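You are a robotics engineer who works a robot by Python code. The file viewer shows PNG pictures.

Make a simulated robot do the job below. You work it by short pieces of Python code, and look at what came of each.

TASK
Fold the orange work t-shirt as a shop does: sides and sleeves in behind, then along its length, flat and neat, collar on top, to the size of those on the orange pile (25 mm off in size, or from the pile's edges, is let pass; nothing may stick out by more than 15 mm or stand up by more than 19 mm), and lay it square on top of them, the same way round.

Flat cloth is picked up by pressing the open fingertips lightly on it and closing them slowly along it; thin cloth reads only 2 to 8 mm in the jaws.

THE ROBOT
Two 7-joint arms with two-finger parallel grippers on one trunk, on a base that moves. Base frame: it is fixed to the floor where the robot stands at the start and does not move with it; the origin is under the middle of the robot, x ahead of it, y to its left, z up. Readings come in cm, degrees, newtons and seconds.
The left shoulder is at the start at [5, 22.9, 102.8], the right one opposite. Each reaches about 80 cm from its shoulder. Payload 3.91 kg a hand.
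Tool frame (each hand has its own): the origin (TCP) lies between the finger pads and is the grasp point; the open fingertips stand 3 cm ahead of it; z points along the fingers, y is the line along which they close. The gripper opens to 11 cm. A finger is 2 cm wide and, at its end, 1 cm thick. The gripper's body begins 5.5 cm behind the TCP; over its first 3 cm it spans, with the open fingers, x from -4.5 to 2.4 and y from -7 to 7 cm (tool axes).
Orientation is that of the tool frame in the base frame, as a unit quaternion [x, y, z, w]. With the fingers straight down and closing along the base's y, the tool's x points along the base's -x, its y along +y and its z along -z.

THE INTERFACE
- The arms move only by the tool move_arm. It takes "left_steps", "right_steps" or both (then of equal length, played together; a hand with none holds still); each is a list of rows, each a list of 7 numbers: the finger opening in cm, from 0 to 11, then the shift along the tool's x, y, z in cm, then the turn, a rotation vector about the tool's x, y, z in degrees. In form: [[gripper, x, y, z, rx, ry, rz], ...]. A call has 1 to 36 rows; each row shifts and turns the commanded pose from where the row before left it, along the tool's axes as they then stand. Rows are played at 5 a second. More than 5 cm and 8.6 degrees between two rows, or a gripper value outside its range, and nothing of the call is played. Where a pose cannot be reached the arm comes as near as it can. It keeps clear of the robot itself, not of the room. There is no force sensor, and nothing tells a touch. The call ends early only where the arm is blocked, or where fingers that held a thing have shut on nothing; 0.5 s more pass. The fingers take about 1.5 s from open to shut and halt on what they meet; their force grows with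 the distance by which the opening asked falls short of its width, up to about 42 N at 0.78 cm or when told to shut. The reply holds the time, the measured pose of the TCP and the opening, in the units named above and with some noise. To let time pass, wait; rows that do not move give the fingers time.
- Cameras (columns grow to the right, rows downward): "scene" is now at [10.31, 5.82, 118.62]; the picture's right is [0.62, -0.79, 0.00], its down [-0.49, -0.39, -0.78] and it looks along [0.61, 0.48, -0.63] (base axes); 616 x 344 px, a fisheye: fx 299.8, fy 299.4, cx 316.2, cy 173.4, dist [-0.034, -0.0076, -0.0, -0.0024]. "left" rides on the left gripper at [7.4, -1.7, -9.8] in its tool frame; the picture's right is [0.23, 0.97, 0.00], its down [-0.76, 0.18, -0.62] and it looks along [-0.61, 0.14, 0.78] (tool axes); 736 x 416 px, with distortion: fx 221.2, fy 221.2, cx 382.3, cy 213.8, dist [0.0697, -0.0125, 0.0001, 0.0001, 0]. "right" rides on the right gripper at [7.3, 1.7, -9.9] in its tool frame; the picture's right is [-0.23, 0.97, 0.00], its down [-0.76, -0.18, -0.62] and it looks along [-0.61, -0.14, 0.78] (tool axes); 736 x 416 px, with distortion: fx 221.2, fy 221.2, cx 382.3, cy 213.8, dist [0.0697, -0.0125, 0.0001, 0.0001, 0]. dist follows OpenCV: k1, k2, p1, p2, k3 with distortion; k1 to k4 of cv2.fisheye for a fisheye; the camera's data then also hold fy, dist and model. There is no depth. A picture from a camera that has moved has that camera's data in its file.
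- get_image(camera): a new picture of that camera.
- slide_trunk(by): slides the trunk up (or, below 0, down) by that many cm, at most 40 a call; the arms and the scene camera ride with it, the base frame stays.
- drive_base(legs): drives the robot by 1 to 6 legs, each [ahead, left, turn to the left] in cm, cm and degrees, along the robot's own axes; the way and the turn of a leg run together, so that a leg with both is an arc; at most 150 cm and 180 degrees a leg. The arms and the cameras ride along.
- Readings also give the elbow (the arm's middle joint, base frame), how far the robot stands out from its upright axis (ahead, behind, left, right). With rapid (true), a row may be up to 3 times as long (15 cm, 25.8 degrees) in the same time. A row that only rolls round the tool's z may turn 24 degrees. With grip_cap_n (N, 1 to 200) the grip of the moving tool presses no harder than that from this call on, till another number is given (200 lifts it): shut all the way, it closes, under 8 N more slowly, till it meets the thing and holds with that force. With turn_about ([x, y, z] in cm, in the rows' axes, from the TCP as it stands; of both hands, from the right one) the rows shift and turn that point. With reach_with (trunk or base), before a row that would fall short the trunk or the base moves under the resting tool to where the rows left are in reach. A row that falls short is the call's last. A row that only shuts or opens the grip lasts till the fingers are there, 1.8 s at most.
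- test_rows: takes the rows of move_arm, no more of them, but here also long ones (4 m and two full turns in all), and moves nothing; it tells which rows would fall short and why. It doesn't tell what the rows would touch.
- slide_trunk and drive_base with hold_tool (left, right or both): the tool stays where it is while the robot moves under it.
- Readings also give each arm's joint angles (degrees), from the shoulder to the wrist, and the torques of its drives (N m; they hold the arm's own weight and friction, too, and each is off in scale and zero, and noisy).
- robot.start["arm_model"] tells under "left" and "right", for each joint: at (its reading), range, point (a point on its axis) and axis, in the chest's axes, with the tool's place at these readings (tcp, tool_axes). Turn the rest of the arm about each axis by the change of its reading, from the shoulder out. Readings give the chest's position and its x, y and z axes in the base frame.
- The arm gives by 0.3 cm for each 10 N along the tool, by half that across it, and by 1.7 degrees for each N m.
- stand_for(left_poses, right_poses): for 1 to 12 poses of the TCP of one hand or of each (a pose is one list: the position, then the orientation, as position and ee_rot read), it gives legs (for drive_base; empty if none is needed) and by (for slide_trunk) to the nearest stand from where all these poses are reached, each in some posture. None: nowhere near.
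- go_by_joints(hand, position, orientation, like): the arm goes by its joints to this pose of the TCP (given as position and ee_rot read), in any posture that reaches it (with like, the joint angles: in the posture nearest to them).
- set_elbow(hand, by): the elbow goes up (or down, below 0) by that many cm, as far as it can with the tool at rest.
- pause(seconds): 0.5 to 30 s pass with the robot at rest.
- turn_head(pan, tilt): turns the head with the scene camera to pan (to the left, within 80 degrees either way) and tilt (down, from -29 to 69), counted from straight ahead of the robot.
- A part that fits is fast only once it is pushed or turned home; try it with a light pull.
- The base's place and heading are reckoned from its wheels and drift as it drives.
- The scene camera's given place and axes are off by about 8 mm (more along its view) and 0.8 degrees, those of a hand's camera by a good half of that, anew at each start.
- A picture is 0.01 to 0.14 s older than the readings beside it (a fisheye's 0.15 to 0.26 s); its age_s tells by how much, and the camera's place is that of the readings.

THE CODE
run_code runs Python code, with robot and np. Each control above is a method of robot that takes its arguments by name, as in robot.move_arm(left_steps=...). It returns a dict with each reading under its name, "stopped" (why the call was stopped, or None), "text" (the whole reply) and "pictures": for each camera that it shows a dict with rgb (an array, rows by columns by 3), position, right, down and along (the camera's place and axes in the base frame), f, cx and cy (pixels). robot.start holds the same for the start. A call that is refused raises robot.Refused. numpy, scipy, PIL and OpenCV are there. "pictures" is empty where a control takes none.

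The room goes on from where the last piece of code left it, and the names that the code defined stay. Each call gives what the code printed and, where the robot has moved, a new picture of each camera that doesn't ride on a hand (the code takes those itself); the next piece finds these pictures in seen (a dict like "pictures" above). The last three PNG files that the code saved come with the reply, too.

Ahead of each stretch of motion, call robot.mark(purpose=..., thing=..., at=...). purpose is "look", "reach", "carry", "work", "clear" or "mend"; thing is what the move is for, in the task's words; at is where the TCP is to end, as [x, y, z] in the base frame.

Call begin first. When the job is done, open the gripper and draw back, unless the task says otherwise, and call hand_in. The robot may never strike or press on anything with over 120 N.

Request:
begin()

```text
The code runs in /workdir/runs/start0.
time_s: 0.0
left_position: [39.15, 44.6, 104.48]
left_ee_rot: [-0.001, 1.0, -0.001, 0.002]
left_gripper_width: 11.0
left_joint angles: [-12.3, 118.4, 25.6, 91.6, 118.4, -99.3, 13.6]
left_joint torques: [7.97, 8.84, 5.65, -3.24, 0.09, 0.0, 0.02]
left_elbow: [10.11, 49.8, 117.61]
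right_position: [35.15, 3.1, 113.89]
right_ee_rot: [0.001, 1.0, -0.004, 0.0]
right_gripper_width: 11.0
right_joint angles: [143.8, 5.6, -102.3, 77.8, -36.9, 97.5, -110.5]
right_joint torques: [8.8, 3.82, 3.28, -4.51, -0.08, -0.08, 0.11]
right_elbow: [23.72, -23.98, 127.59]
trunk travel left (down, up): [-24.8, 25.5]
robot x, y, heading: [-0.22, -0.29, -0.2]
stands out: [44.0, 30.0, 56.0, 30.0]
chest position: [-0.01, 0.0, 102.84]
chest axes: [[1.0, 0.0, 0.0], [0.0, 1.0, 0.0], [0.0, 0.0, 1.0]]
head pan, tilt: [38.3, 38.8]
at 0 s; pictures: scene
```

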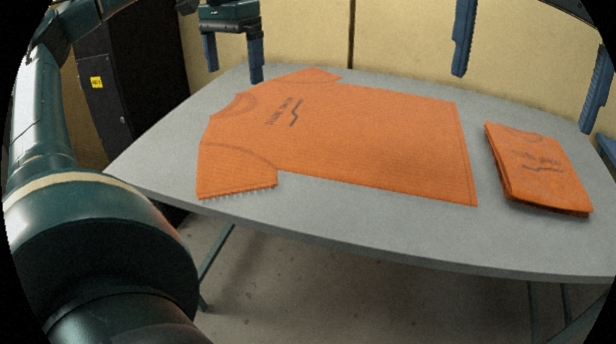

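```python
import numpy as np, cv2
from PIL import Image
print(robot.start.keys())
for k,v in robot.start.items():
    if k not in ('pictures','text'): print(k, v)
pics={}
for c in ['scene','left','right']:
    r=robot.get_image(camera=c)
    p=r['pictures'][c]; pics[c]=p
    print(c,{k:v for k,v in p.items() if k!='rgb'})
    im=Image.fromarray(p['rgb']); im=im.resize((im.width*2,im.height*2),Image.LANCZOS); im.save(f'{c}0.png')
```

```text
dict_keys(['stopped', 'text', 'time_s', 'left_position', 'left_ee_rot', 'left_gripper_width', 'left_joint angles', 'left_joint torques', 'left_elbow', 'right_position', 'right_ee_rot', 'right_gripper_width', 'right_joint angles', 'right_joint torques', 'right_elbow', 'trunk travel left (down, up)', 'robot x, y, heading', 'stands out', 'chest position', 'chest axes', 'head pan, tilt', 'pictures', 'arm_model'])
stopped None
time_s 0.0
left_position [39.15, 44.6, 104.48]
left_ee_rot [-0.001, 1.0, -0.001, 0.002]
left_gripper_width 11.0
left_joint angles [-12.3, 118.4, 25.6, 91.6, 118.4, -99.3, 13.6]
left_joint torques [7.97, 8.84, 5.65, -3.24, 0.09, 0.0, 0.02]
left_elbow [10.11, 49.8, 117.61]
right_position [35.15, 3.1, 113.89]
right_ee_rot [0.001, 1.0, -0.004, 0.0]
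right_gripper_width 11.0
right_joint angles [143.8, 5.6, -102.3, 77.8, -36.9, 97.5, -110.5]
right_joint torques [8.8, 3.82, 3.28, -4.51, -0.08, -0.08, 0.11]
right_elbow [23.72, -23.98, 127.59]
trunk travel left (down, up) [-24.8, 25.5]
robot x, y, heading [-0.22, -0.29, -0.2]
stands out [44.0, 30.0, 56.0, 30.0]
chest position [-0.01, 0.0, 102.84]
chest axes [[1.0, 0.0, 0.0], [0.0, 1.0, 0.0], [0.0, 0.0, 1.0]]
head pan, tilt [38.3, 38.8]
arm_model {'left': {'at': [-12.34, 118.38, 25.57, 91.59, 118.4, -99.3, 13.58], 'range': [[-66.0, 170.0], [-23.0, 147.0], [-147.0, 147.0], [2.0, 144.0], [-164.0, 164.0], [-115.0, 115.0], [-172.0, 172.0]], 'point': [[5.0, 16.46, 0.0], [5.0, 22.9, 0.0], [5.94, 31.08, 4.32], [10.07, 49.76, 14.75], [19.54, 49.31, 17.27], [39.1, 44.63, 20.65], [39.12, 44.62, 15.15]], 'axis': [[0.0, -1.0, 0.0], [0.9769, 0.0, -0.2137], [-0.1015, -0.8798, -0.4643], [0.252, 0.4287, -0.8676], [-0.9592, 0.2295, -0.1653], [-0.2327, -0.9726, 0.0001], [-0.0035, 0.0009, 1.0]], 'slides': [False, False, False, False, False, False, False], 'tcp': [39.17, 44.61, 1.65], 'tool_axes': [[-1.0, -0.0022, -0.0035], [-0.0022, 1.0, -0.0009], [0.0035, -0.0009, -1.0]]}, 'right': {'at': [143.84, 5.64, -102.35, 77.85, -36.9, 97.5, -110.47], 'range': [[-66.0, 170.0], [-23.0, 147.0], [-147.0, 147.0], [2.0, 144.0], [-164.0, 164.0], [-115.0, 115.0], [-172.0, 172.0]], 'point': [[5.0, -16.46, 0.0], [5.0, -22.9, 0.0], [10.46, -23.81, 7.47], [23.66, -24.0, 24.81], [28.05, -15.68, 27.57], [35.14, 3.29, 30.05], [35.14, 3.24, 24.55]], 'axis': [[0.0, -1.0, 0.0], [0.8074, 0.0, -0.59], [0.5871, -0.0982, 0.8035], [-0.7764, 0.2128, 0.5933], [0.3477, 0.9297, 0.1215], [-0.9365, 0.3507, -0.0033], [-0.0001, -0.0096, -1.0]], 'slides': [False, False, False, False, False, False, False], 'tcp': [35.14, 3.11, 11.05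], 'tool_axes': [[-1.0, 0.0011, 0.0001], [0.0011, 1.0, -0.0096], [-0.0001, -0.0096, -1.0]]}}
scene {'position': array([ 10.31,   5.82, 118.62]), 'right': array([ 0.6193, -0.7851,  0.    ]), 'down': array([-0.4916, -0.3878, -0.7797]), 'along': array([ 0.6122,  0.4829, -0.6261]), 'f': 299.8, 'cx': 316.2, 'cy': 173.4, 'fy': 299.4, 'dist': array([-0.034 , -0.0076, -0.    , -0.0024]), 'model': 'fisheye', 'age_s': 0.234}
left {'position': array([ 31.61,  42.93, 114.25]), 'right': array([-0.2302,  0.9731, -0.0022]), 'down': array([0.7582, 0.1807, 0.6265]), 'along': array([ 0.6101,  0.1426, -0.7794]), 'f': 221.2, 'cx': 382.3, 'cy': 213.8, 'fy': 221.2, 'dist': array([ 0.0697, -0.0125,  0.0001,  0.0001,  0.    ]), 'model': 'radial', 'age_s': 0.022}
right {'position': array([ 27.86,   4.84, 123.74]), 'right': array([ 0.2277,  0.9737, -0.0092]), 'down': array([ 0.7609, -0.172 ,  0.6257]), 'along': array([ 0.6077, -0.1495, -0.78  ]), 'f': 221.2, 'cx': 382.3, 'cy': 213.8, 'fy': 221.2, 'dist': array([ 0.0697, -0.0125,  0.0001,  0.0001,  0.    ]), 'model': 'radial', 'age_s': 0.042}
at 0 s; pictures: scene0.png, left0.png, right0.png
```

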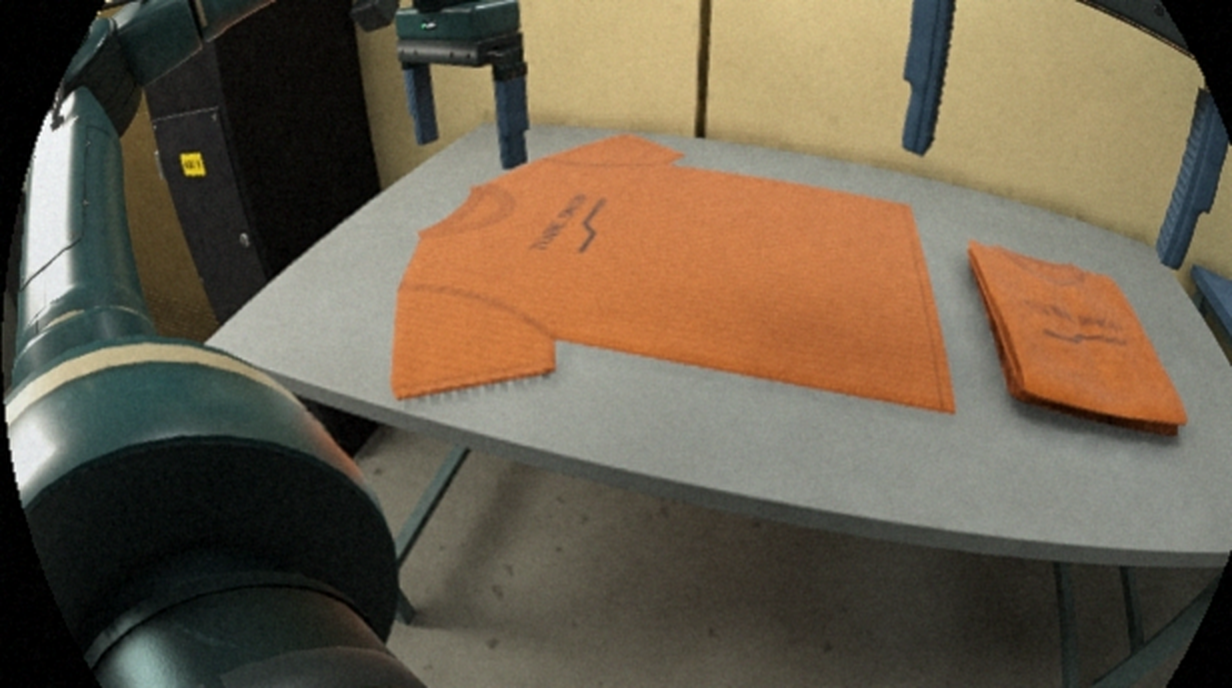

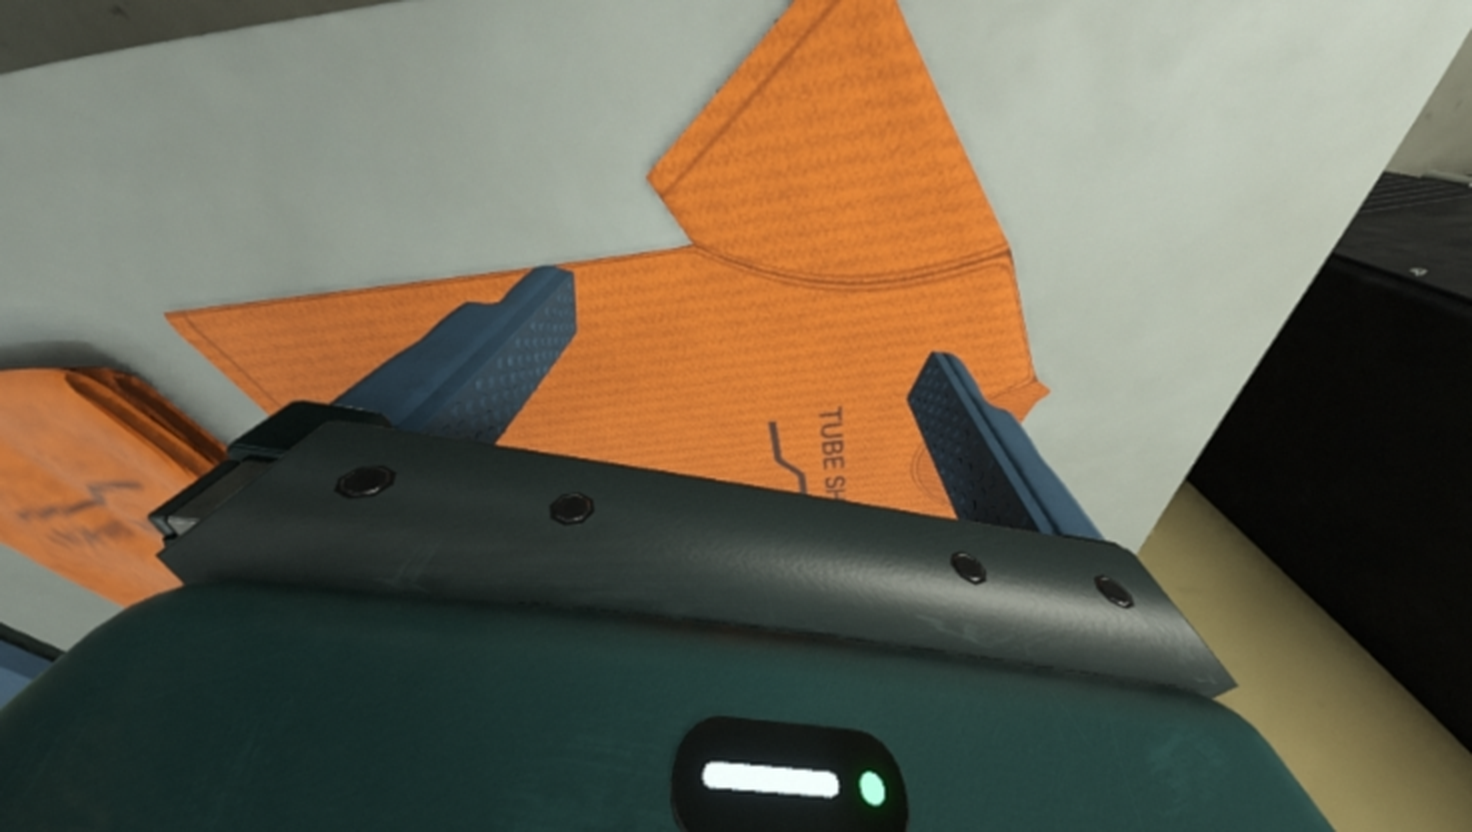

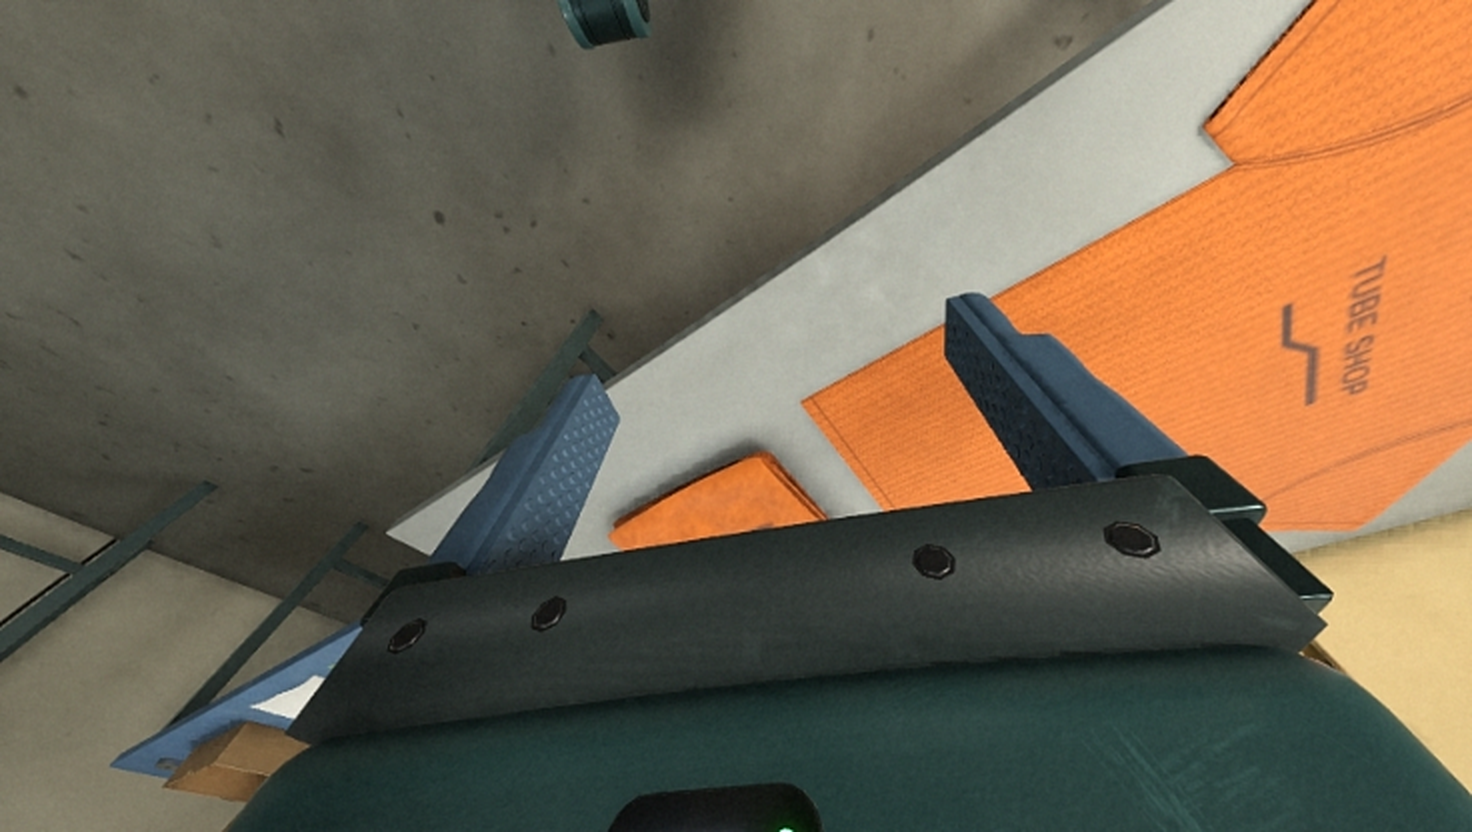

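```python
from scipy.spatial.transform import Rotation as Rot
def camK(p): return np.array([[p['f'],0,p['cx']],[0,p.get('fy',p['f']),p['cy']],[0,0,1.]])
def camR(p): return np.array([p['right'],p['down'],p['along']],float)
def rays(p,uv):
    uv=np.array(uv,float).reshape(-1,1,2)
    if p['model']=='fisheye': n=cv2.fisheye.undistortPoints(uv,camK(p),np.array(p['dist'],float))
    else: n=cv2.undistortPointsIter(uv,camK(p),np.array(p['dist'],float),None,None,(3,100,1e-9))
    n=n.reshape(-1,2); d=np.c_[n,np.ones(len(n))]@camR(p)
    return d/np.linalg.norm(d,axis=1)[:,None]
def proj(p,P):
    P=np.array(P,float).reshape(-1,3); c=(P-p['position'])@camR(p).T
    x=c[:,0]/c[:,2]; y=c[:,1]/c[:,2]; k=p['dist']
    if p['model']=='fisheye':
        r=np.hypot(c[:,0],c[:,1])+1e-12; th=np.arctan2(r,c[:,2]); td=th*(1+k[0]*th**2+k[1]*th**4+k[2]*th**6+k[3]*th**8)
        xd=c[:,0]/r*td; yd=c[:,1]/r*td; bad=th>1.35
    else:
        r2=x*x+y*y; s=1+k[0]*r2+k[1]*r2**2+k[4]*r2**3
        xd=x*s+2*k[2]*x*y+k[3]*(r2+2*x*x); yd=y*s+k[2]*(r2+2*y*y)+2*k[3]*x*y; bad=(c[:,2]<=0)|(r2>4.5)
    uv=np.c_[xd*p['f']+p['cx'],yd*p.get('fy',p['f'])+p['cy']]; uv[bad]=-1e4
    return uv
def onz(p,uv,z):
    d=rays(p,uv); t=(z-p['position'][2])/d[:,2]; return p['position']+d*t[:,None]
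def tri(obs):
    A=np.zeros((3,3));b=np.zeros(3);L=[]
    for p,uv in obs:
        d=rays(p,[uv])[0]; M=np.eye(3)-np.outer(d,d); A+=M; b+=M@p['position']; L.append((M,p['position']))
    X=np.linalg.solve(A,b); return X,[round(float(np.linalg.norm(M@(X-o))),2) for M,o in L]
np.set_printoptions(precision=2,suppress=True)
S,L,R=pics['scene'],pics['left'],pics['right']
h=lambda u,v:((u+.5)/2-.5,(v+.5)/2-.5)
print('hem near',tri([(S,h(955,413)),(L,h(165,314)),(R,h(802,401))]))
print('armpit',tri([(S,h(556,340)),(L,h(693,244)),(R,h(1235,165))]))
print('sleeve low',tri([(S,h(555,371)),(L,h(647,177)),(R,h(1204,127))]))
print('shoulder',tri([(S,h(399,288)),(L,h(1009,249))]))
print('collar',tri([(S,h(418,235)),(L,h(1050,391))]))
```

```text
hem near (array([57.51,  2.82, 81.54]), [0.9, 0.44, 0.97])
armpit (array([42.7 , 40.11, 81.29]), [1.04, 0.39, 1.14])
sleeve low (array([39.23, 36.79, 81.42]), [1.06, 0.33, 1.15])
shoulder (array([37.07, 61.05, 83.14]), [0.29, 0.29])
collar (array([46.5 , 70.85, 82.98]), [0.32, 0.32])
at 0 s; pictures: none, as the robot has not moved
```

```python
def topview(p,z,x0=10,x1=130,y0=-60,y1=110,s=8,grid=True,fr=None):
    # image: up = +x, left = +y (optionally in frame fr=(origin,angle))
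    xs=x1-(np.arange(int((x1-x0)*s))+.5)/s; ys=y1-(np.arange(int((y1-y0)*s))+.5)/s
    X,Y=np.meshgrid(xs,ys,indexing='ij')
    if fr is not None:
        o,a=fr; c,sn=np.cos(a),np.sin(a); X,Y=o[0]+c*X-sn*Y,o[1]+sn*X+c*Y
    uv=proj(p,np.c_[X.ravel(),Y.ravel(),np.full(X.size,z)]).astype(np.float32)
    im=cv2.remap(np.ascontiguousarray(p['rgb']),uv[:,0].reshape(X.shape),uv[:,1].reshape(X.shape),cv2.INTER_CUBIC)
    if grid:
        ov=im.copy(); st=10 if s<14 else 5
        for x in range(int(np.ceil(x0/st)*st),int(x1)+1,st):
            r=int((x1-x)*s); cv2.line(ov,(0,r),(im.shape[1],r),(0,255,255),1); cv2.putText(im,str(x),(2,r-2),0,.45,(0,255,255),1); cv2.putText(ov,str(x),(2,r-2),0,.45,(0,255,255),1)
        for y in range(int(np.ceil(y0/st)*st),int(y1)+1,st):
            c=int((y1-y)*s); cv2.line(ov,(c,0),(c,im.shape[0]),(0,255,255),1); cv2.putText(im,str(y),(c+2,12),0,.45,(0,255,255),1); cv2.putText(ov,str(y),(c+2,12),0,.45,(0,255,255),1)
        im=cv2.addWeighted(im,.7,ov,.3,0)
    return im
def sv(im,n): Image.fromarray(im).save(n+'.png')
for n,p in pics.items(): sv(topview(p,81.5),'top_'+n)
```

```text
at 0 s; pictures: top_scene.png, top_left.png, top_right.png
```

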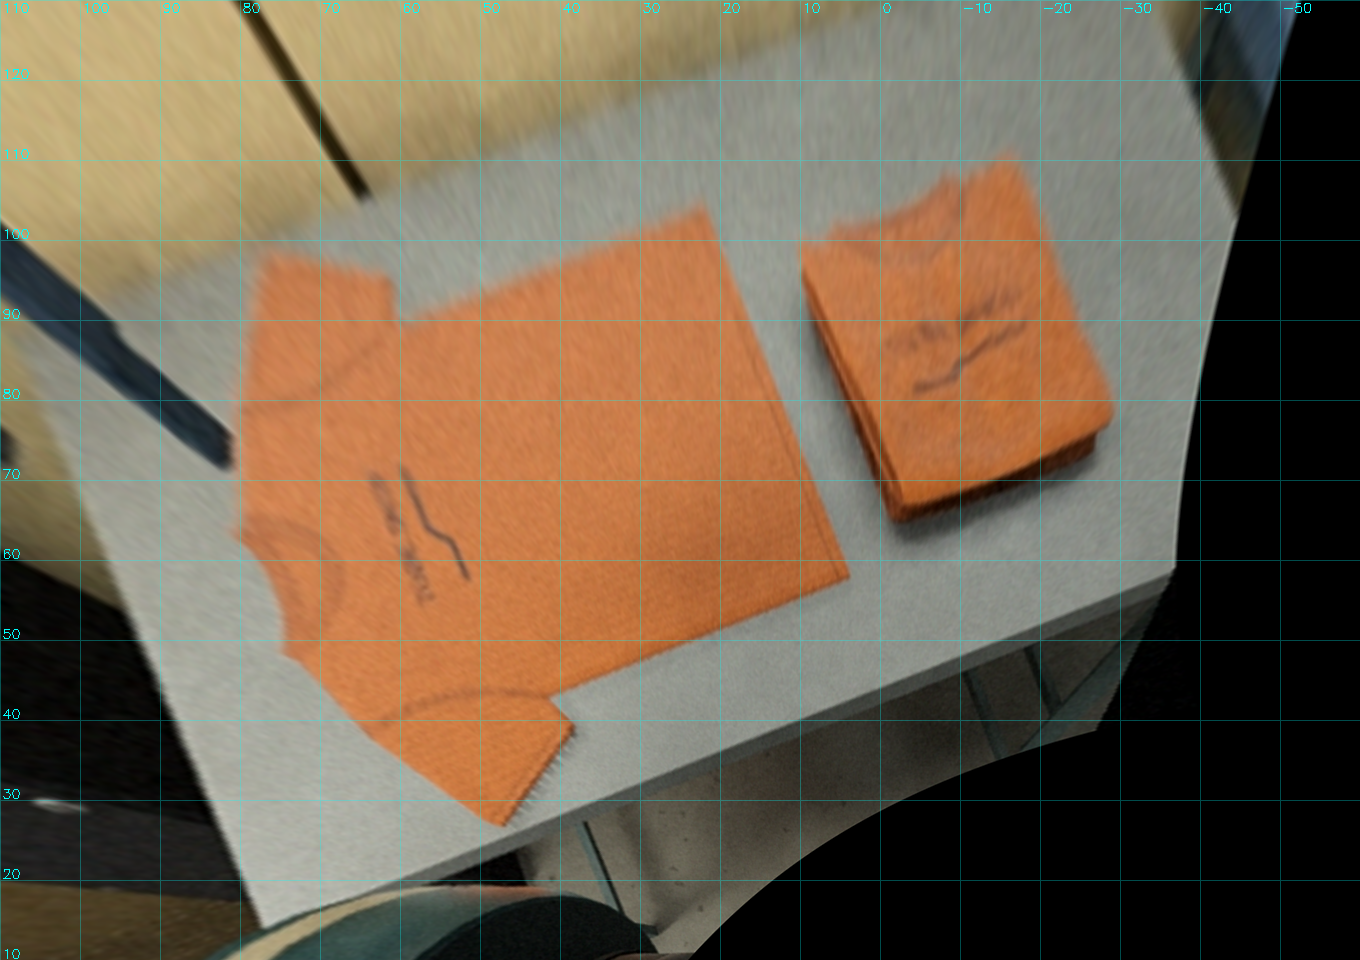

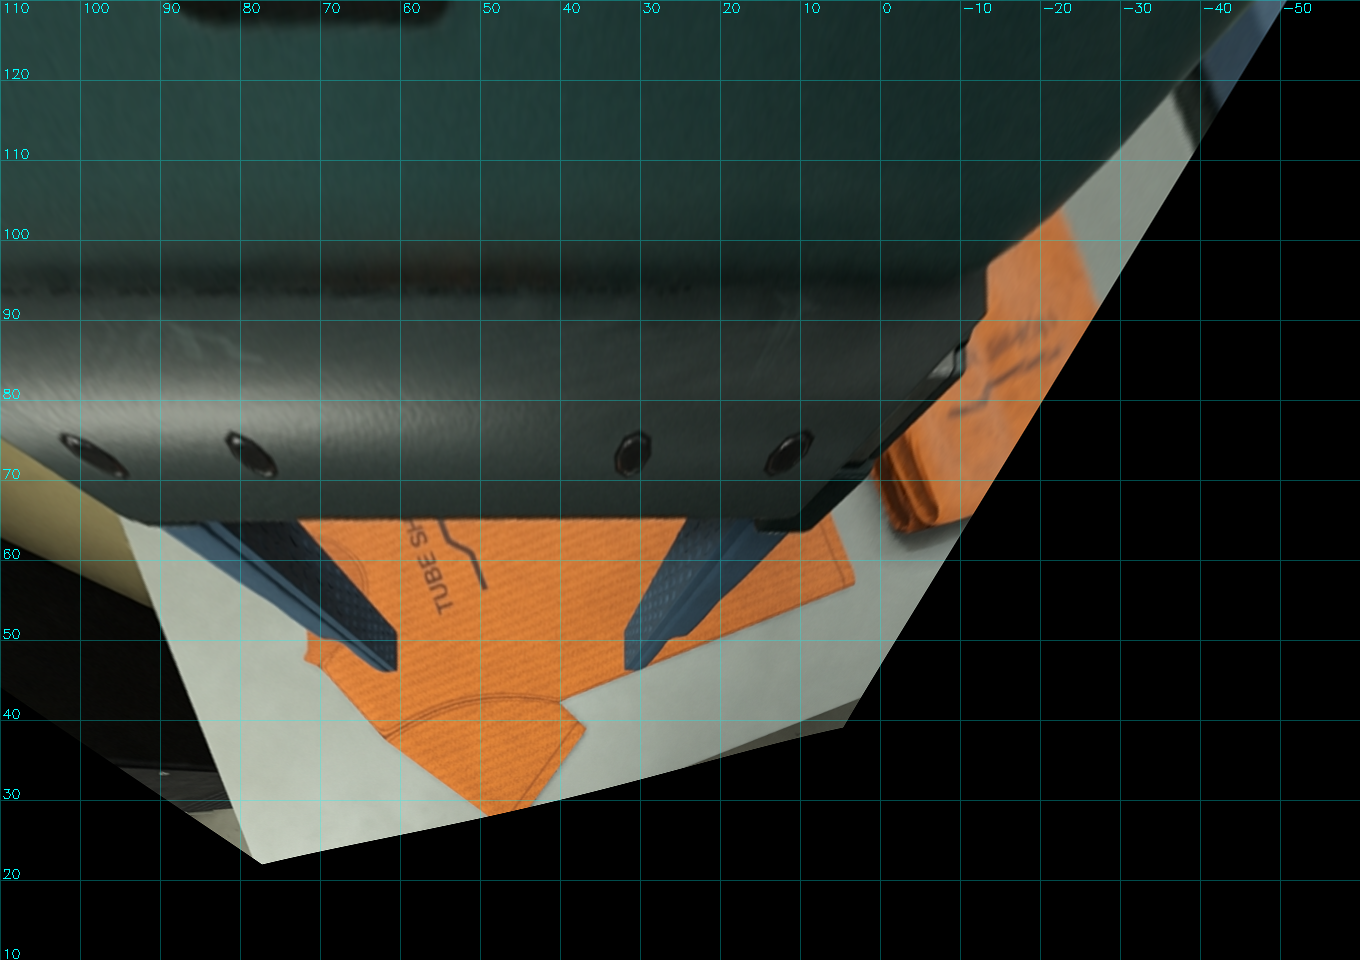

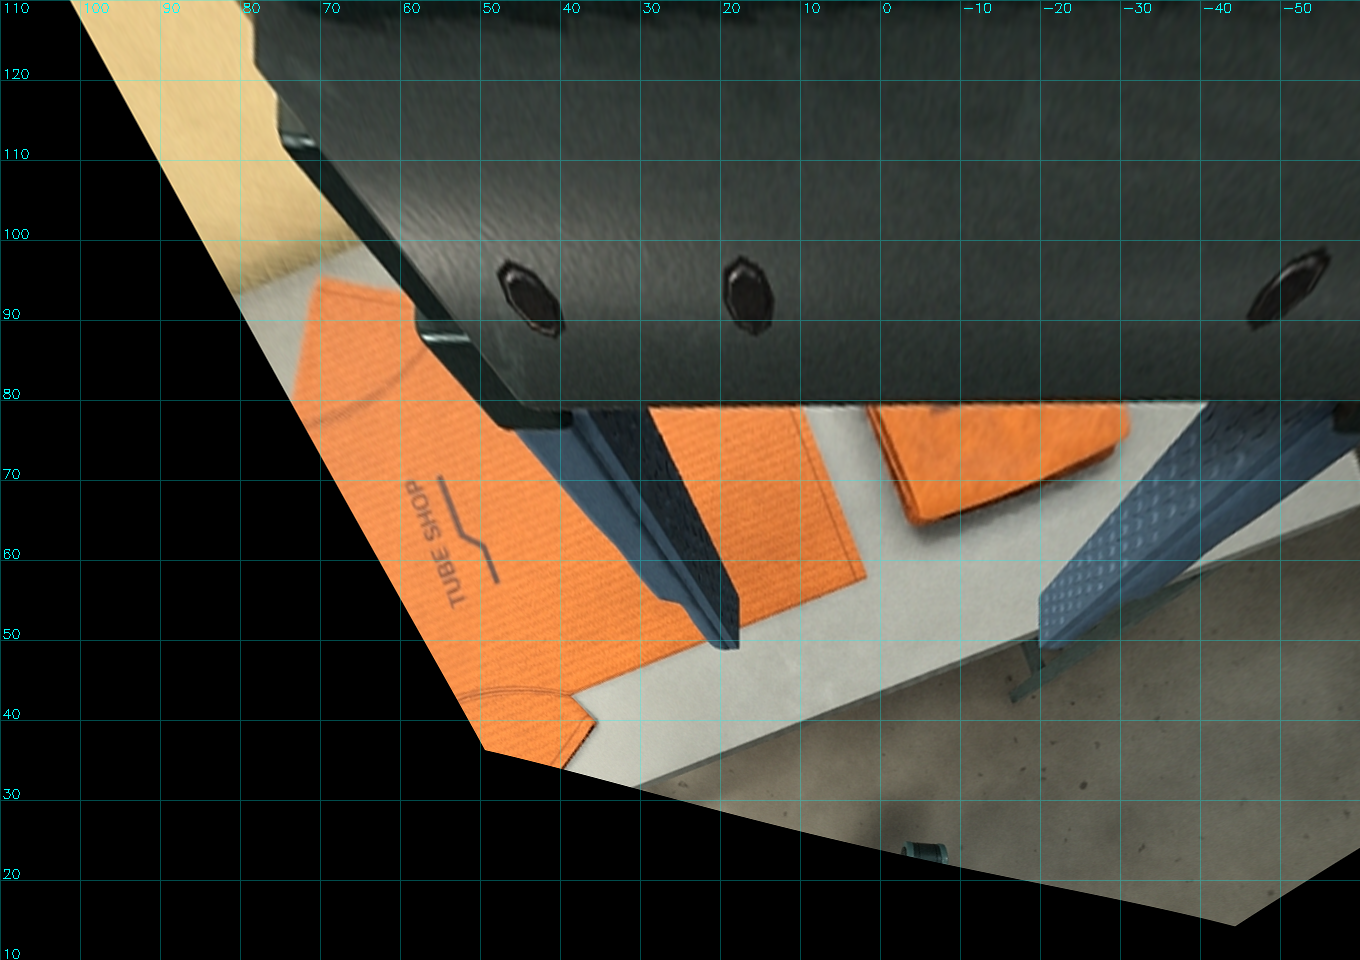

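```python
import os, shutil
print(os.cpu_count(), shutil.which('gcc'), shutil.which('cc'))
try:
    import numba; print('numba',numba.__version__)
except Exception as e: print(e)
A=np.radians(21.3)
def toT(P):
    P=np.array(P,float); c,s=np.cos(A),np.sin(A); Q=P.copy(); Q[...,0]=c*P[...,0]+s*P[...,1]; Q[...,1]=-s*P[...,0]+c*P[...,1]; return Q
def toB(P):
    P=np.array(P,float); c,s=np.cos(A),np.sin(A); Q=P.copy(); Q[...,0]=c*P[...,0]-s*P[...,1]; Q[...,1]=s*P[...,0]+c*P[...,1]; return Q
print('caster',onz(R,[h(605,45),h(560,5),h(648,30)],3))
print('right leg foot',toT(onz(R,[h(597,315)],0)))
print('left leg foot',toT(onz(S,[h(408,620),h(395,575)],0)))
print('cabinet floor',toT(onz(S,[h(380,428),h(355,455)],0)))
print('table corners',toT(onz(S,[h(205,345),h(490,124)],81.3)),toT(onz(R,[h(387,531),h(1170,0),h(605,385)],81.3)),toT(onz(L,[h(0,74),h(420,0),h(1140,552),h(1470,30)],81.3)))
print('cab', toT(tri([(S,h(243,240)),(L,h(1418,272))])[0]))
im=Image.fromarray(S['rgb']).crop((180,50,380,210)).resize((1200,960),Image.BICUBIC); im.save('z1.png')
im=Image.fromarray(S['rgb']).crop((460,100,616,230)).resize((1092,910),Image.BICUBIC); im.save('z2.png')
im=Image.fromarray(L['rgb']).crop((0,140,160,320)).resize((960,1080),Image.BICUBIC); im.save('z3.png')
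```

```text
2 None None
No module named 'numba'
caster [[ 18.53 -27.23   3.  ]
 [ 11.63 -33.03   3.  ]
 [ 18.36 -17.91   3.  ]]
right leg foot [[ 45.82 -79.64   0.  ]]
left leg foot [[46.6  64.14  0.  ]
 [55.84 72.99  0.  ]]
cabinet floor [[ 96.05 103.77   0.  ]
 [ 84.3  105.03   0.  ]]
table corners [[ 41.    66.54  81.3 ]
 [120.72  67.08  81.3 ]] [[ 40.62 -81.54  81.3 ]
 [ 40.66  17.42  81.3 ]
 [ 40.22 -36.72  81.3 ]] [[ 40.69 -13.51  81.3 ]
 [ 40.66  11.02  81.3 ]
 [ 95.55  65.37  81.3 ]
 [ 49.84  65.03  81.3 ]]
cab [60.08 71.72 84.68]
at 0 s; pictures: z1.png, z2.png, z3.png
```

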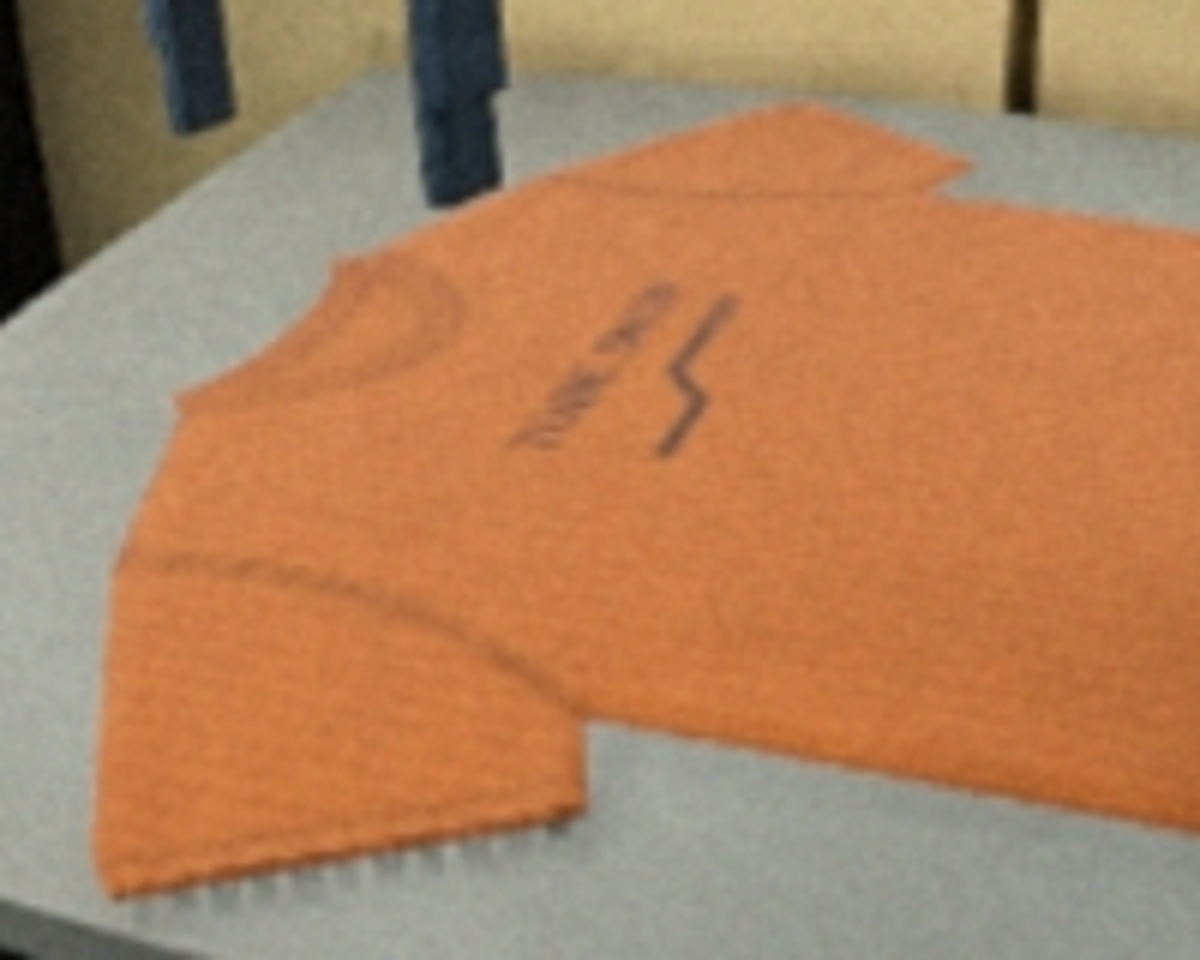

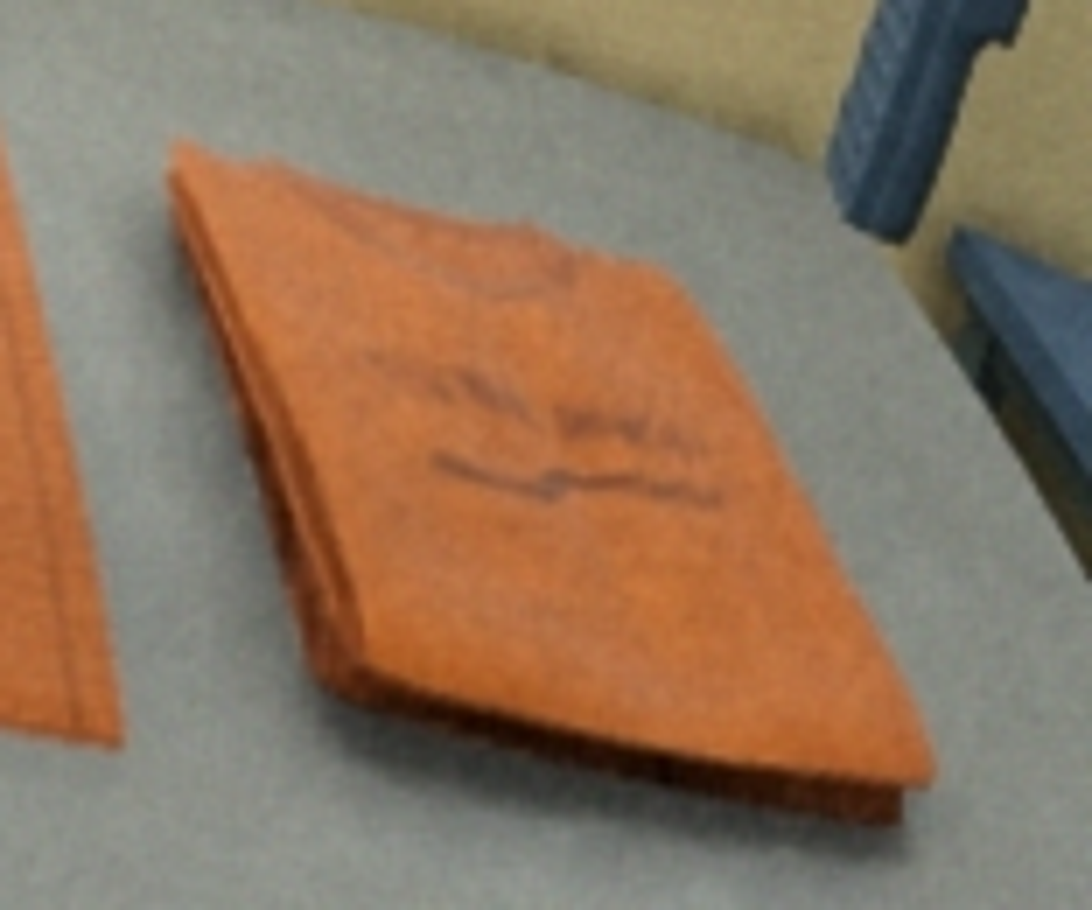

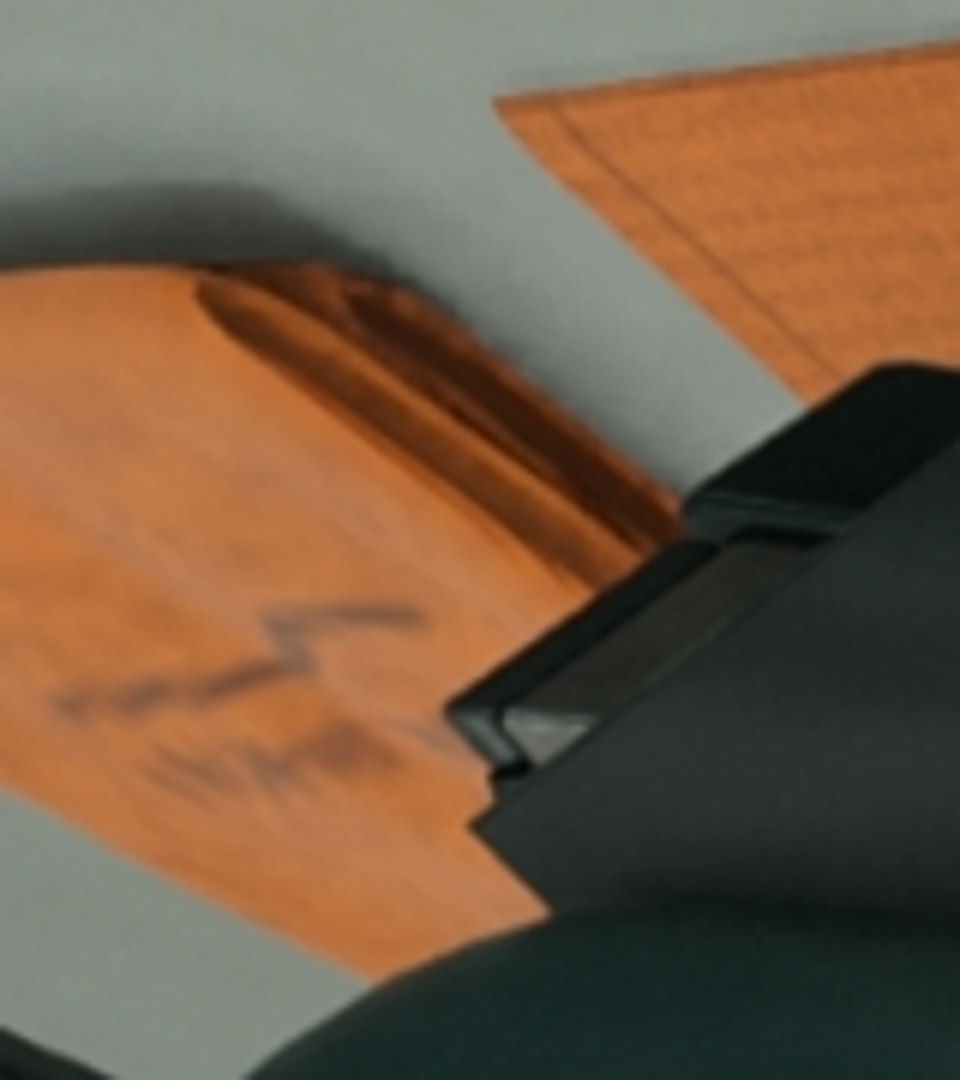

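```python
from scipy.optimize import least_squares
AM=robot.start['arm_model']
def fk(hand,q):
    m=AM[hand]; Rm=np.eye(3); t=np.zeros(3); pts=[]
    for i in range(7):
        p=np.array(m['point'][i]); a=np.array(m['axis'][i]); a=a/np.linalg.norm(a)
        pts.append(Rm@p+t)
        Ri=Rot.from_rotvec(a*np.radians(q[i]-m['at'][i])).as_matrix()
        t=Rm@(p-Ri@p)+t; Rm=Rm@Ri
    return Rm@np.array(m['tcp'])+t, Rm@np.array(m['tool_axes']).T, np.array(pts)
for hd in ['left','right']:
    print(hd,[np.round(x,2) for x in fk(hd,AM[hd]['at'])[:2]])
    print(' zero',np.round(fk(hd,[0,0,0,0,0,0,0])[2],1).tolist(), np.round(fk(hd,[0]*7)[0],1), np.round(fk(hd,[0]*7)[1],2).tolist())
# average several scene frames to cut the grain
def grab(c,n=1):
    ps=[robot.get_image(camera=c)['pictures'][c] for _ in range(n)]
    p=dict(ps[-1]); p['rgb']=np.mean([q['rgb'] for q in ps],0).round().astype(np.uint8); return p
S=grab('scene',8); L=grab('left',3); R=grab('right',3)
P0={'scene':S,'left':L,'right':R}
FT=((0,0),A)
sv(topview(S,81.6,35,125,-60,70,s=10,fr=FT),'t1')
sv(topview(S,85.5,50,100,-60,-15,s=20,fr=FT),'t2')
```

```text
left [array([39.17, 44.61,  1.65]), array([[-1., -0.,  0.],
       [-0.,  1., -0.],
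       [-0., -0., -1.]])]
 zero [[5.0, 16.5, 0.0], [5.0, 22.9, 0.0], [5.0, 22.9, -9.3], [7.0, 22.9, -31.0], [5.0, 22.9, -40.6], [5.0, 22.9, -61.0], [5.0, 22.9, -66.5]] [  5.   22.9 -80. ] [[-1.0, -0.0, -0.0], [-0.0, 1.0, 0.0], [0.0, 0.0, -1.0]]
right [array([35.14,  3.11, 11.05]), array([[-1.  ,  0.  , -0.  ],
       [ 0.  ,  1.  , -0.01],
       [ 0.  , -0.01, -1.  ]])]
 zero [[5.0, -16.5, 0.0], [5.0, -22.9, 0.0], [5.0, -22.9, -9.3], [7.0, -22.9, -31.0], [5.0, -22.9, -40.6], [5.0, -22.9, -61.0], [5.0, -22.9, -66.5]] [  5.  -22.9 -80. ] [[-1.0, 0.0, 0.0], [0.0, 1.0, 0.0], [-0.0, 0.0, -1.0]]
at 0 s; pictures: t1.png, t2.png
```

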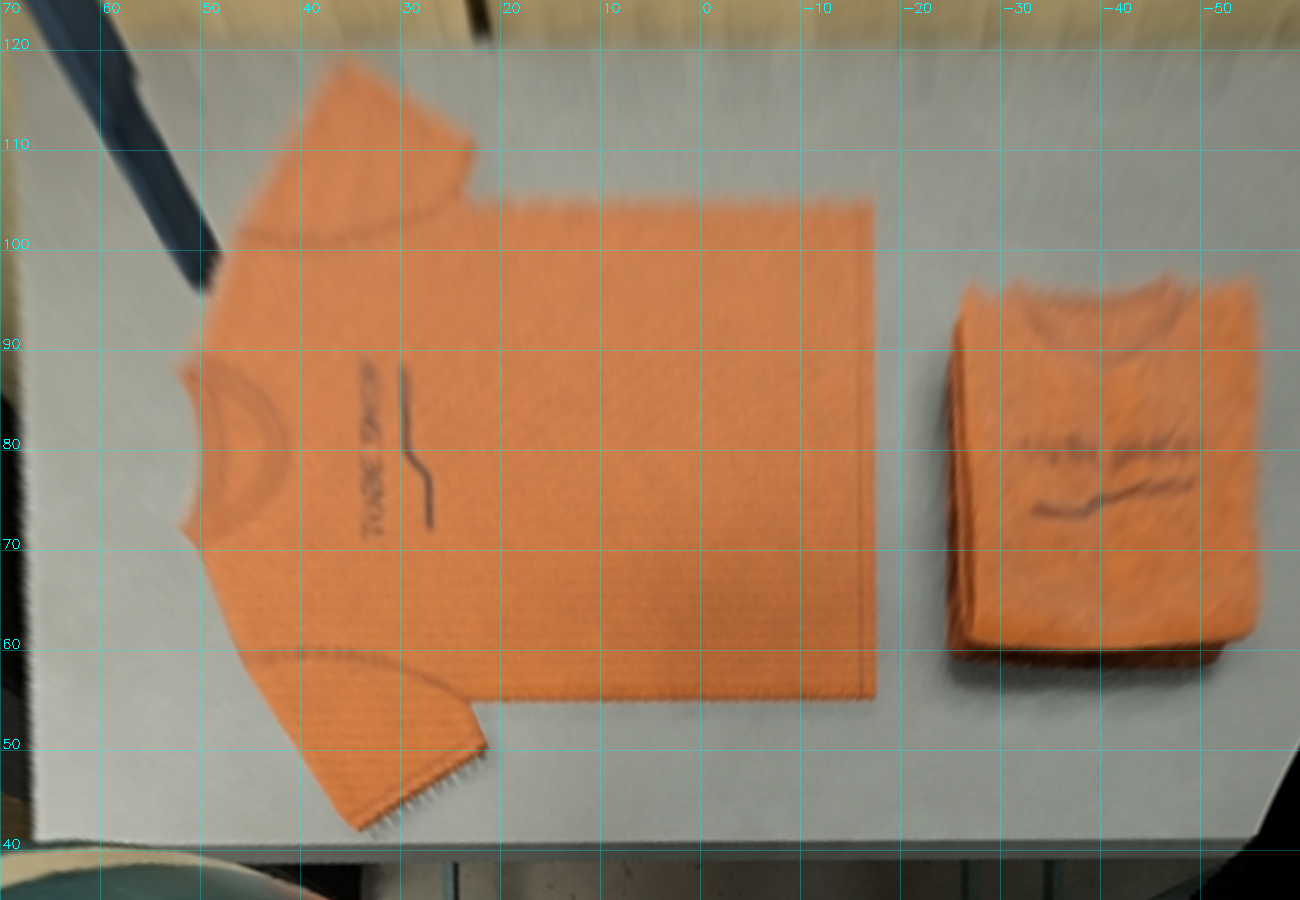

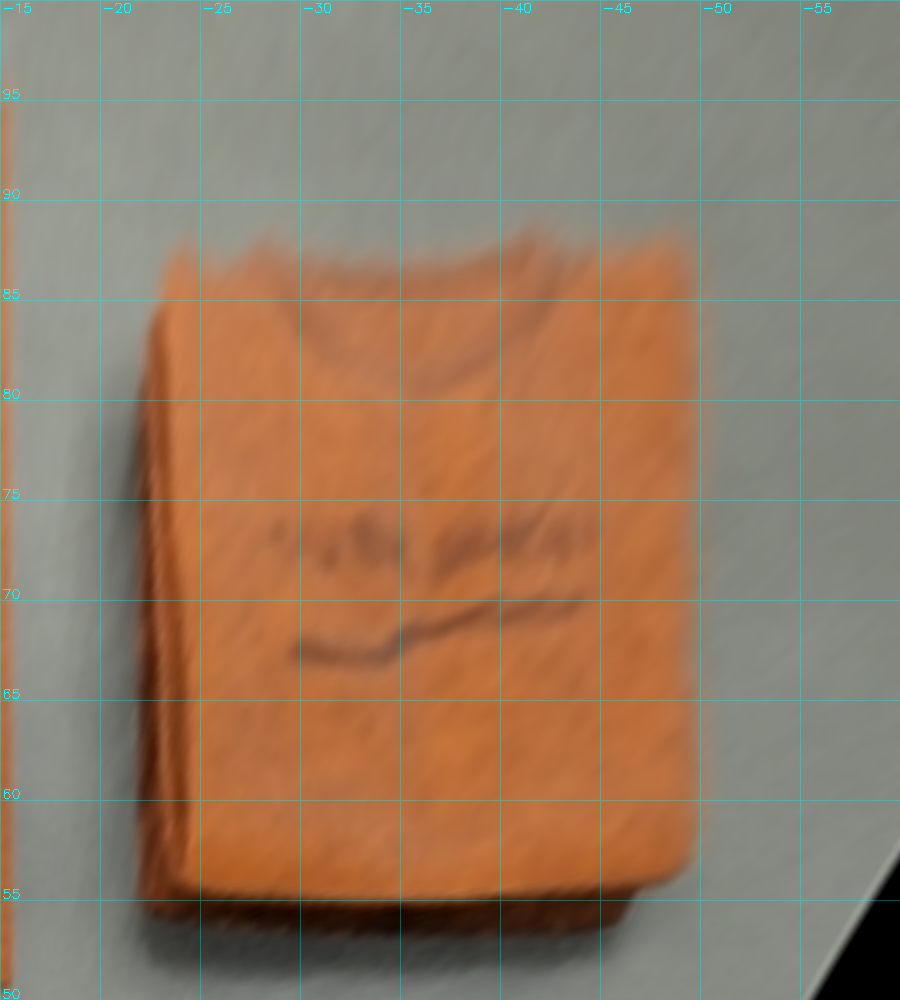

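```python
def Rz(a): return Rot.from_euler('z',a,degrees=True).as_matrix()
def Ry(a): return Rot.from_euler('y',a,degrees=True).as_matrix()
def Rx(a): return Rot.from_euler('x',a,degrees=True).as_matrix()
DOWN=np.diag([-1.,1,-1])
def ori(hand,tilt=0,yaw=0,roll=0):
    # camera outside, closing along local x; tilt>0: fingers point away from the robot
    return Rz(yaw)@Ry(-tilt)@Rx(roll)@Rz(-90 if hand=='left' else 90)@DOWN
def ik(hand,p,Rm,q0,w=0.02):
    rg=np.array(AM[hand]['range']); q0=np.clip(q0,rg[:,0]+1,rg[:,1]-1)
    def f(q):
        t,r,_=fk(hand,q); return np.r_[t-p,Rot.from_matrix(r@Rm.T).as_rotvec()*57.3*.5,w*(q-q0)*.1]
    s=least_squares(f,q0,bounds=(rg[:,0],rg[:,1]),max_nfev=40); return s.x,np.linalg.norm(s.fun[:6])
ZT=81.3
def tip2tcp(tip,Rm): return np.array(tip,float)-3*Rm[:,2]
for dz in [8,16,24]:
  print('trunk',dz)
  for hd,y in [('left',31.5),('right',-30.5)]:
    q=np.array(AM[hd]['at'])
    for x,H,t in [(50,20,0),(55,0,0),(55,15,10),(48,35,30),(39,53,45),(55,37,45),(68,26,45),(55,13,45),(43,1,45)]:
        Rm=ori(hd,t); p=tip2tcp([x,y,ZT+H-102.84-dz],Rm); q,e=ik(hd,p,Rm,q); print(' ',hd,x,H,t,np.round(q),round(e,2),np.round(fk(hd,q)[2][3]))
```

```text
trunk 8
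  left 50 20 0 [-46. 136.  45.  86. 121. -83. -63.] 0.0 [23. 44. 15.]
  left 55 0 0 [-66. 147.  30.  76. 127. -54. -70.] 0.85 [30. 39.  9.]
  left 55 15 10 [-45. 143.  30.  86. 125. -60. -66.] 0.0 [24. 41. 17.]
  left 48 35 30 [-10. 133.  30. 103. 119. -68. -58.] 0.0 [10. 45. 21.]
  left 39 53 45 [ 11. 133.  38.  95. 124. -82. -61.] 0.0 [ 2. 45. 22.]
  left 55 37 45 [-15. 134.  31. 100. 108. -52. -53.] 0.0 [12. 44. 21.]
  left 68 26 45 [-44. 144.  34.  79. 107. -36. -56.] 0.0 [24. 40. 17.]
  left 55 13 45 [-47. 119.  36. 116.  55. -43. -19.] 0.0 [18. 49. 10.]
  left 43 1 45 [-64. 102.  30. 134.  15. -49.   0.] 0.0 [12. 53.  2.]
  right 50 20 0 [  90.   47.  -67.  118.  -85.  115. -172.] 20.78 [ 28. -44.   1.]
  right 55 0 0 [ 112.   36. -147.  108. -117.   43. -172.] 16.17 [ 30. -40.   8.]
  right 55 15 10 [ 133.   37. -147.  118. -110.   50. -172.] 16.74 [ 25. -41.  16.]
  right 48 35 30 [ 166.   40. -147.  131. -101.   57. -172.] 16.45 [ 12. -42.  23.]
  right 39 53 45 [ 138.   50.  -65.  123.  -79.  115. -172.] 18.56 [ 19. -45.  16.]
  right 55 37 45 [ 160.   41. -147.  121. -116.   51. -172.] 12.93 [ 15. -42.  22.]
  right 68 26 45 [ 134.   37. -147.   97. -131.   33. -172.] 9.82 [ 24. -41.  16.]
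  right 55 13 45 [ 130.   53. -147.  120. -142.   46. -172.] 4.27 [ 21. -47.  11.]
  right 43 1 45 [ 113.   71. -147.  135. -164.   54. -172.] 1.48 [ 16. -52.   3.]
trunk 16
  left 50 20 0 [-53. 134.  43.  90. 116. -73. -61.] 0.0 [24. 44. 12.]
  left 55 0 0 [-66. 147.  21.  84. 127. -39. -68.] 5.37 [30. 39.  9.]
  left 55 15 10 [-51. 147.  22.  87. 127. -46. -66.] 0.0 [27. 39. 15.]
  left 48 35 30 [ -7. 140.  13. 113. 121. -47. -57.] 0.0 [10. 43. 24.]
  left 39 53 45 [ 23. 136.  16. 113. 128. -65. -60.] 0.0 [-2. 44. 22.]
  left 55 37 45 [-13. 143.  12. 109. 107. -31. -46.] 0.0 [12. 41. 24.]
  left 68 26 45 [-48. 147.  26.  83.  99. -24. -44.] 0.0 [26. 39. 16.]
  left 55 13 45 [-62. 120.  37. 114.  37. -39.  -4.] 0.0 [21. 49.  6.]
  left 43 1 45 [-66. 144.   0. 125. -15. -53.  65.] 0.76 [29. 41.  8.]
  right 50 20 0 [ 132.   38. -147.  124. -104.   53. -172.] 17.79 [ 25. -41.  16.]
  right 55 0 0 [ 101.   35. -147.   99. -124.   36. -172.] 14.42 [ 31. -40.   3.]
  right 55 15 10 [ 122.   38. -147.  113. -117.   46. -172.] 14.27 [ 27. -41.  12.]
  right 48 35 30 [ 157.   43. -147.  133. -108.   58. -172.] 13.11 [ 16. -43.  21.]
  right 39 53 45 [ 130.   53.  -63.  133.  -81.  115. -172.] 15.62 [ 20. -47.  13.]
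  right 55 37 45 [ 151.   45. -147.  123. -123.   51. -172.] 9.9 [ 17. -44.  19.]
  right 68 26 45 [ 126.   38. -147.   94. -136.   30. -172.] 6.89 [ 26. -41.  13.]
  right 55 13 45 [ 119.   54. -147.  115. -150.   40. -172.] 1.2 [ 22. -47.   8.]
  right 43 1 45 [  96.   66. -138.  125. -164.   49. -172.] 3.95 [ 19. -51.   0.]
trunk 24
  left 50 20 0 [-62. 135.  41.  90. 112. -63. -59.] 0.0 [26. 44.  9.]
  left 55 0 0 [-66. 147.  15.  90. 126. -27. -66.] 11.04 [30. 39.  9.]
  left 55 15 10 [-63. 147.  24.  85. 121. -39. -62.] 0.0 [29. 39. 10.]
  left 48 35 30 [-14. 143.   6. 119. 109. -32. -46.] 0.0 [13. 42. 24.]
  left 39 53 45 [ 28. 137.   3. 127. 121. -51. -55.] 0.0 [-4. 44. 21.]
  left 55 37 45 [-22. 137.  13. 115.  79. -29. -23.] 0.0 [16. 44. 21.]
  left 68 26 45 [-58. 147.  26.  83.  77. -18. -23.] 0.0 [28. 39. 12.]
  left 55 13 45 [-66. 138.  19. 107.   8. -33.  38.] 0.01 [27. 43.  8.]
  left 43 1 45 [-66. 138.   0. 121. -19. -42.  62.] 7.69 [27. 44.  8.]
  right 50 20 0 [ 120.   38. -147.  119. -112.   50. -172.] 15.49 [ 27. -41.  11.]
  right 55 0 0 [  90.   33. -147.   88. -129.   28. -172.] 13.02 [ 32. -39.  -2.]
  right 55 15 10 [ 111.   38. -147.  106. -125.   41. -172.] 12.06 [ 29. -41.   7.]
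  right 48 35 30 [ 145.   47. -147.  133. -117.   57. -172.] 10.19 [ 19. -45.  17.]
  right 39 53 45 [ 170.   54. -131.  144.  -98.   76. -172.] 13.04 [ 10. -47.  19.]
  right 55 37 45 [ 141.   49. -147.  123. -132.   50. -172.] 7.08 [ 20. -46.  15.]
  right 68 26 45 [ 117.   37. -147.   89. -139.   26. -172.] 4.07 [ 28. -41.  10.]
  right 55 13 45 [ 106.   52. -145.  108. -163.   37. -163.] 0.0 [ 25. -47.   4.]
  right 43 1 45 [  78.   60. -127.  111. -164.   45. -172.] 6.54 [ 21. -49.  -5.]
at 0 s; pictures: none, as the robot has not moved
```

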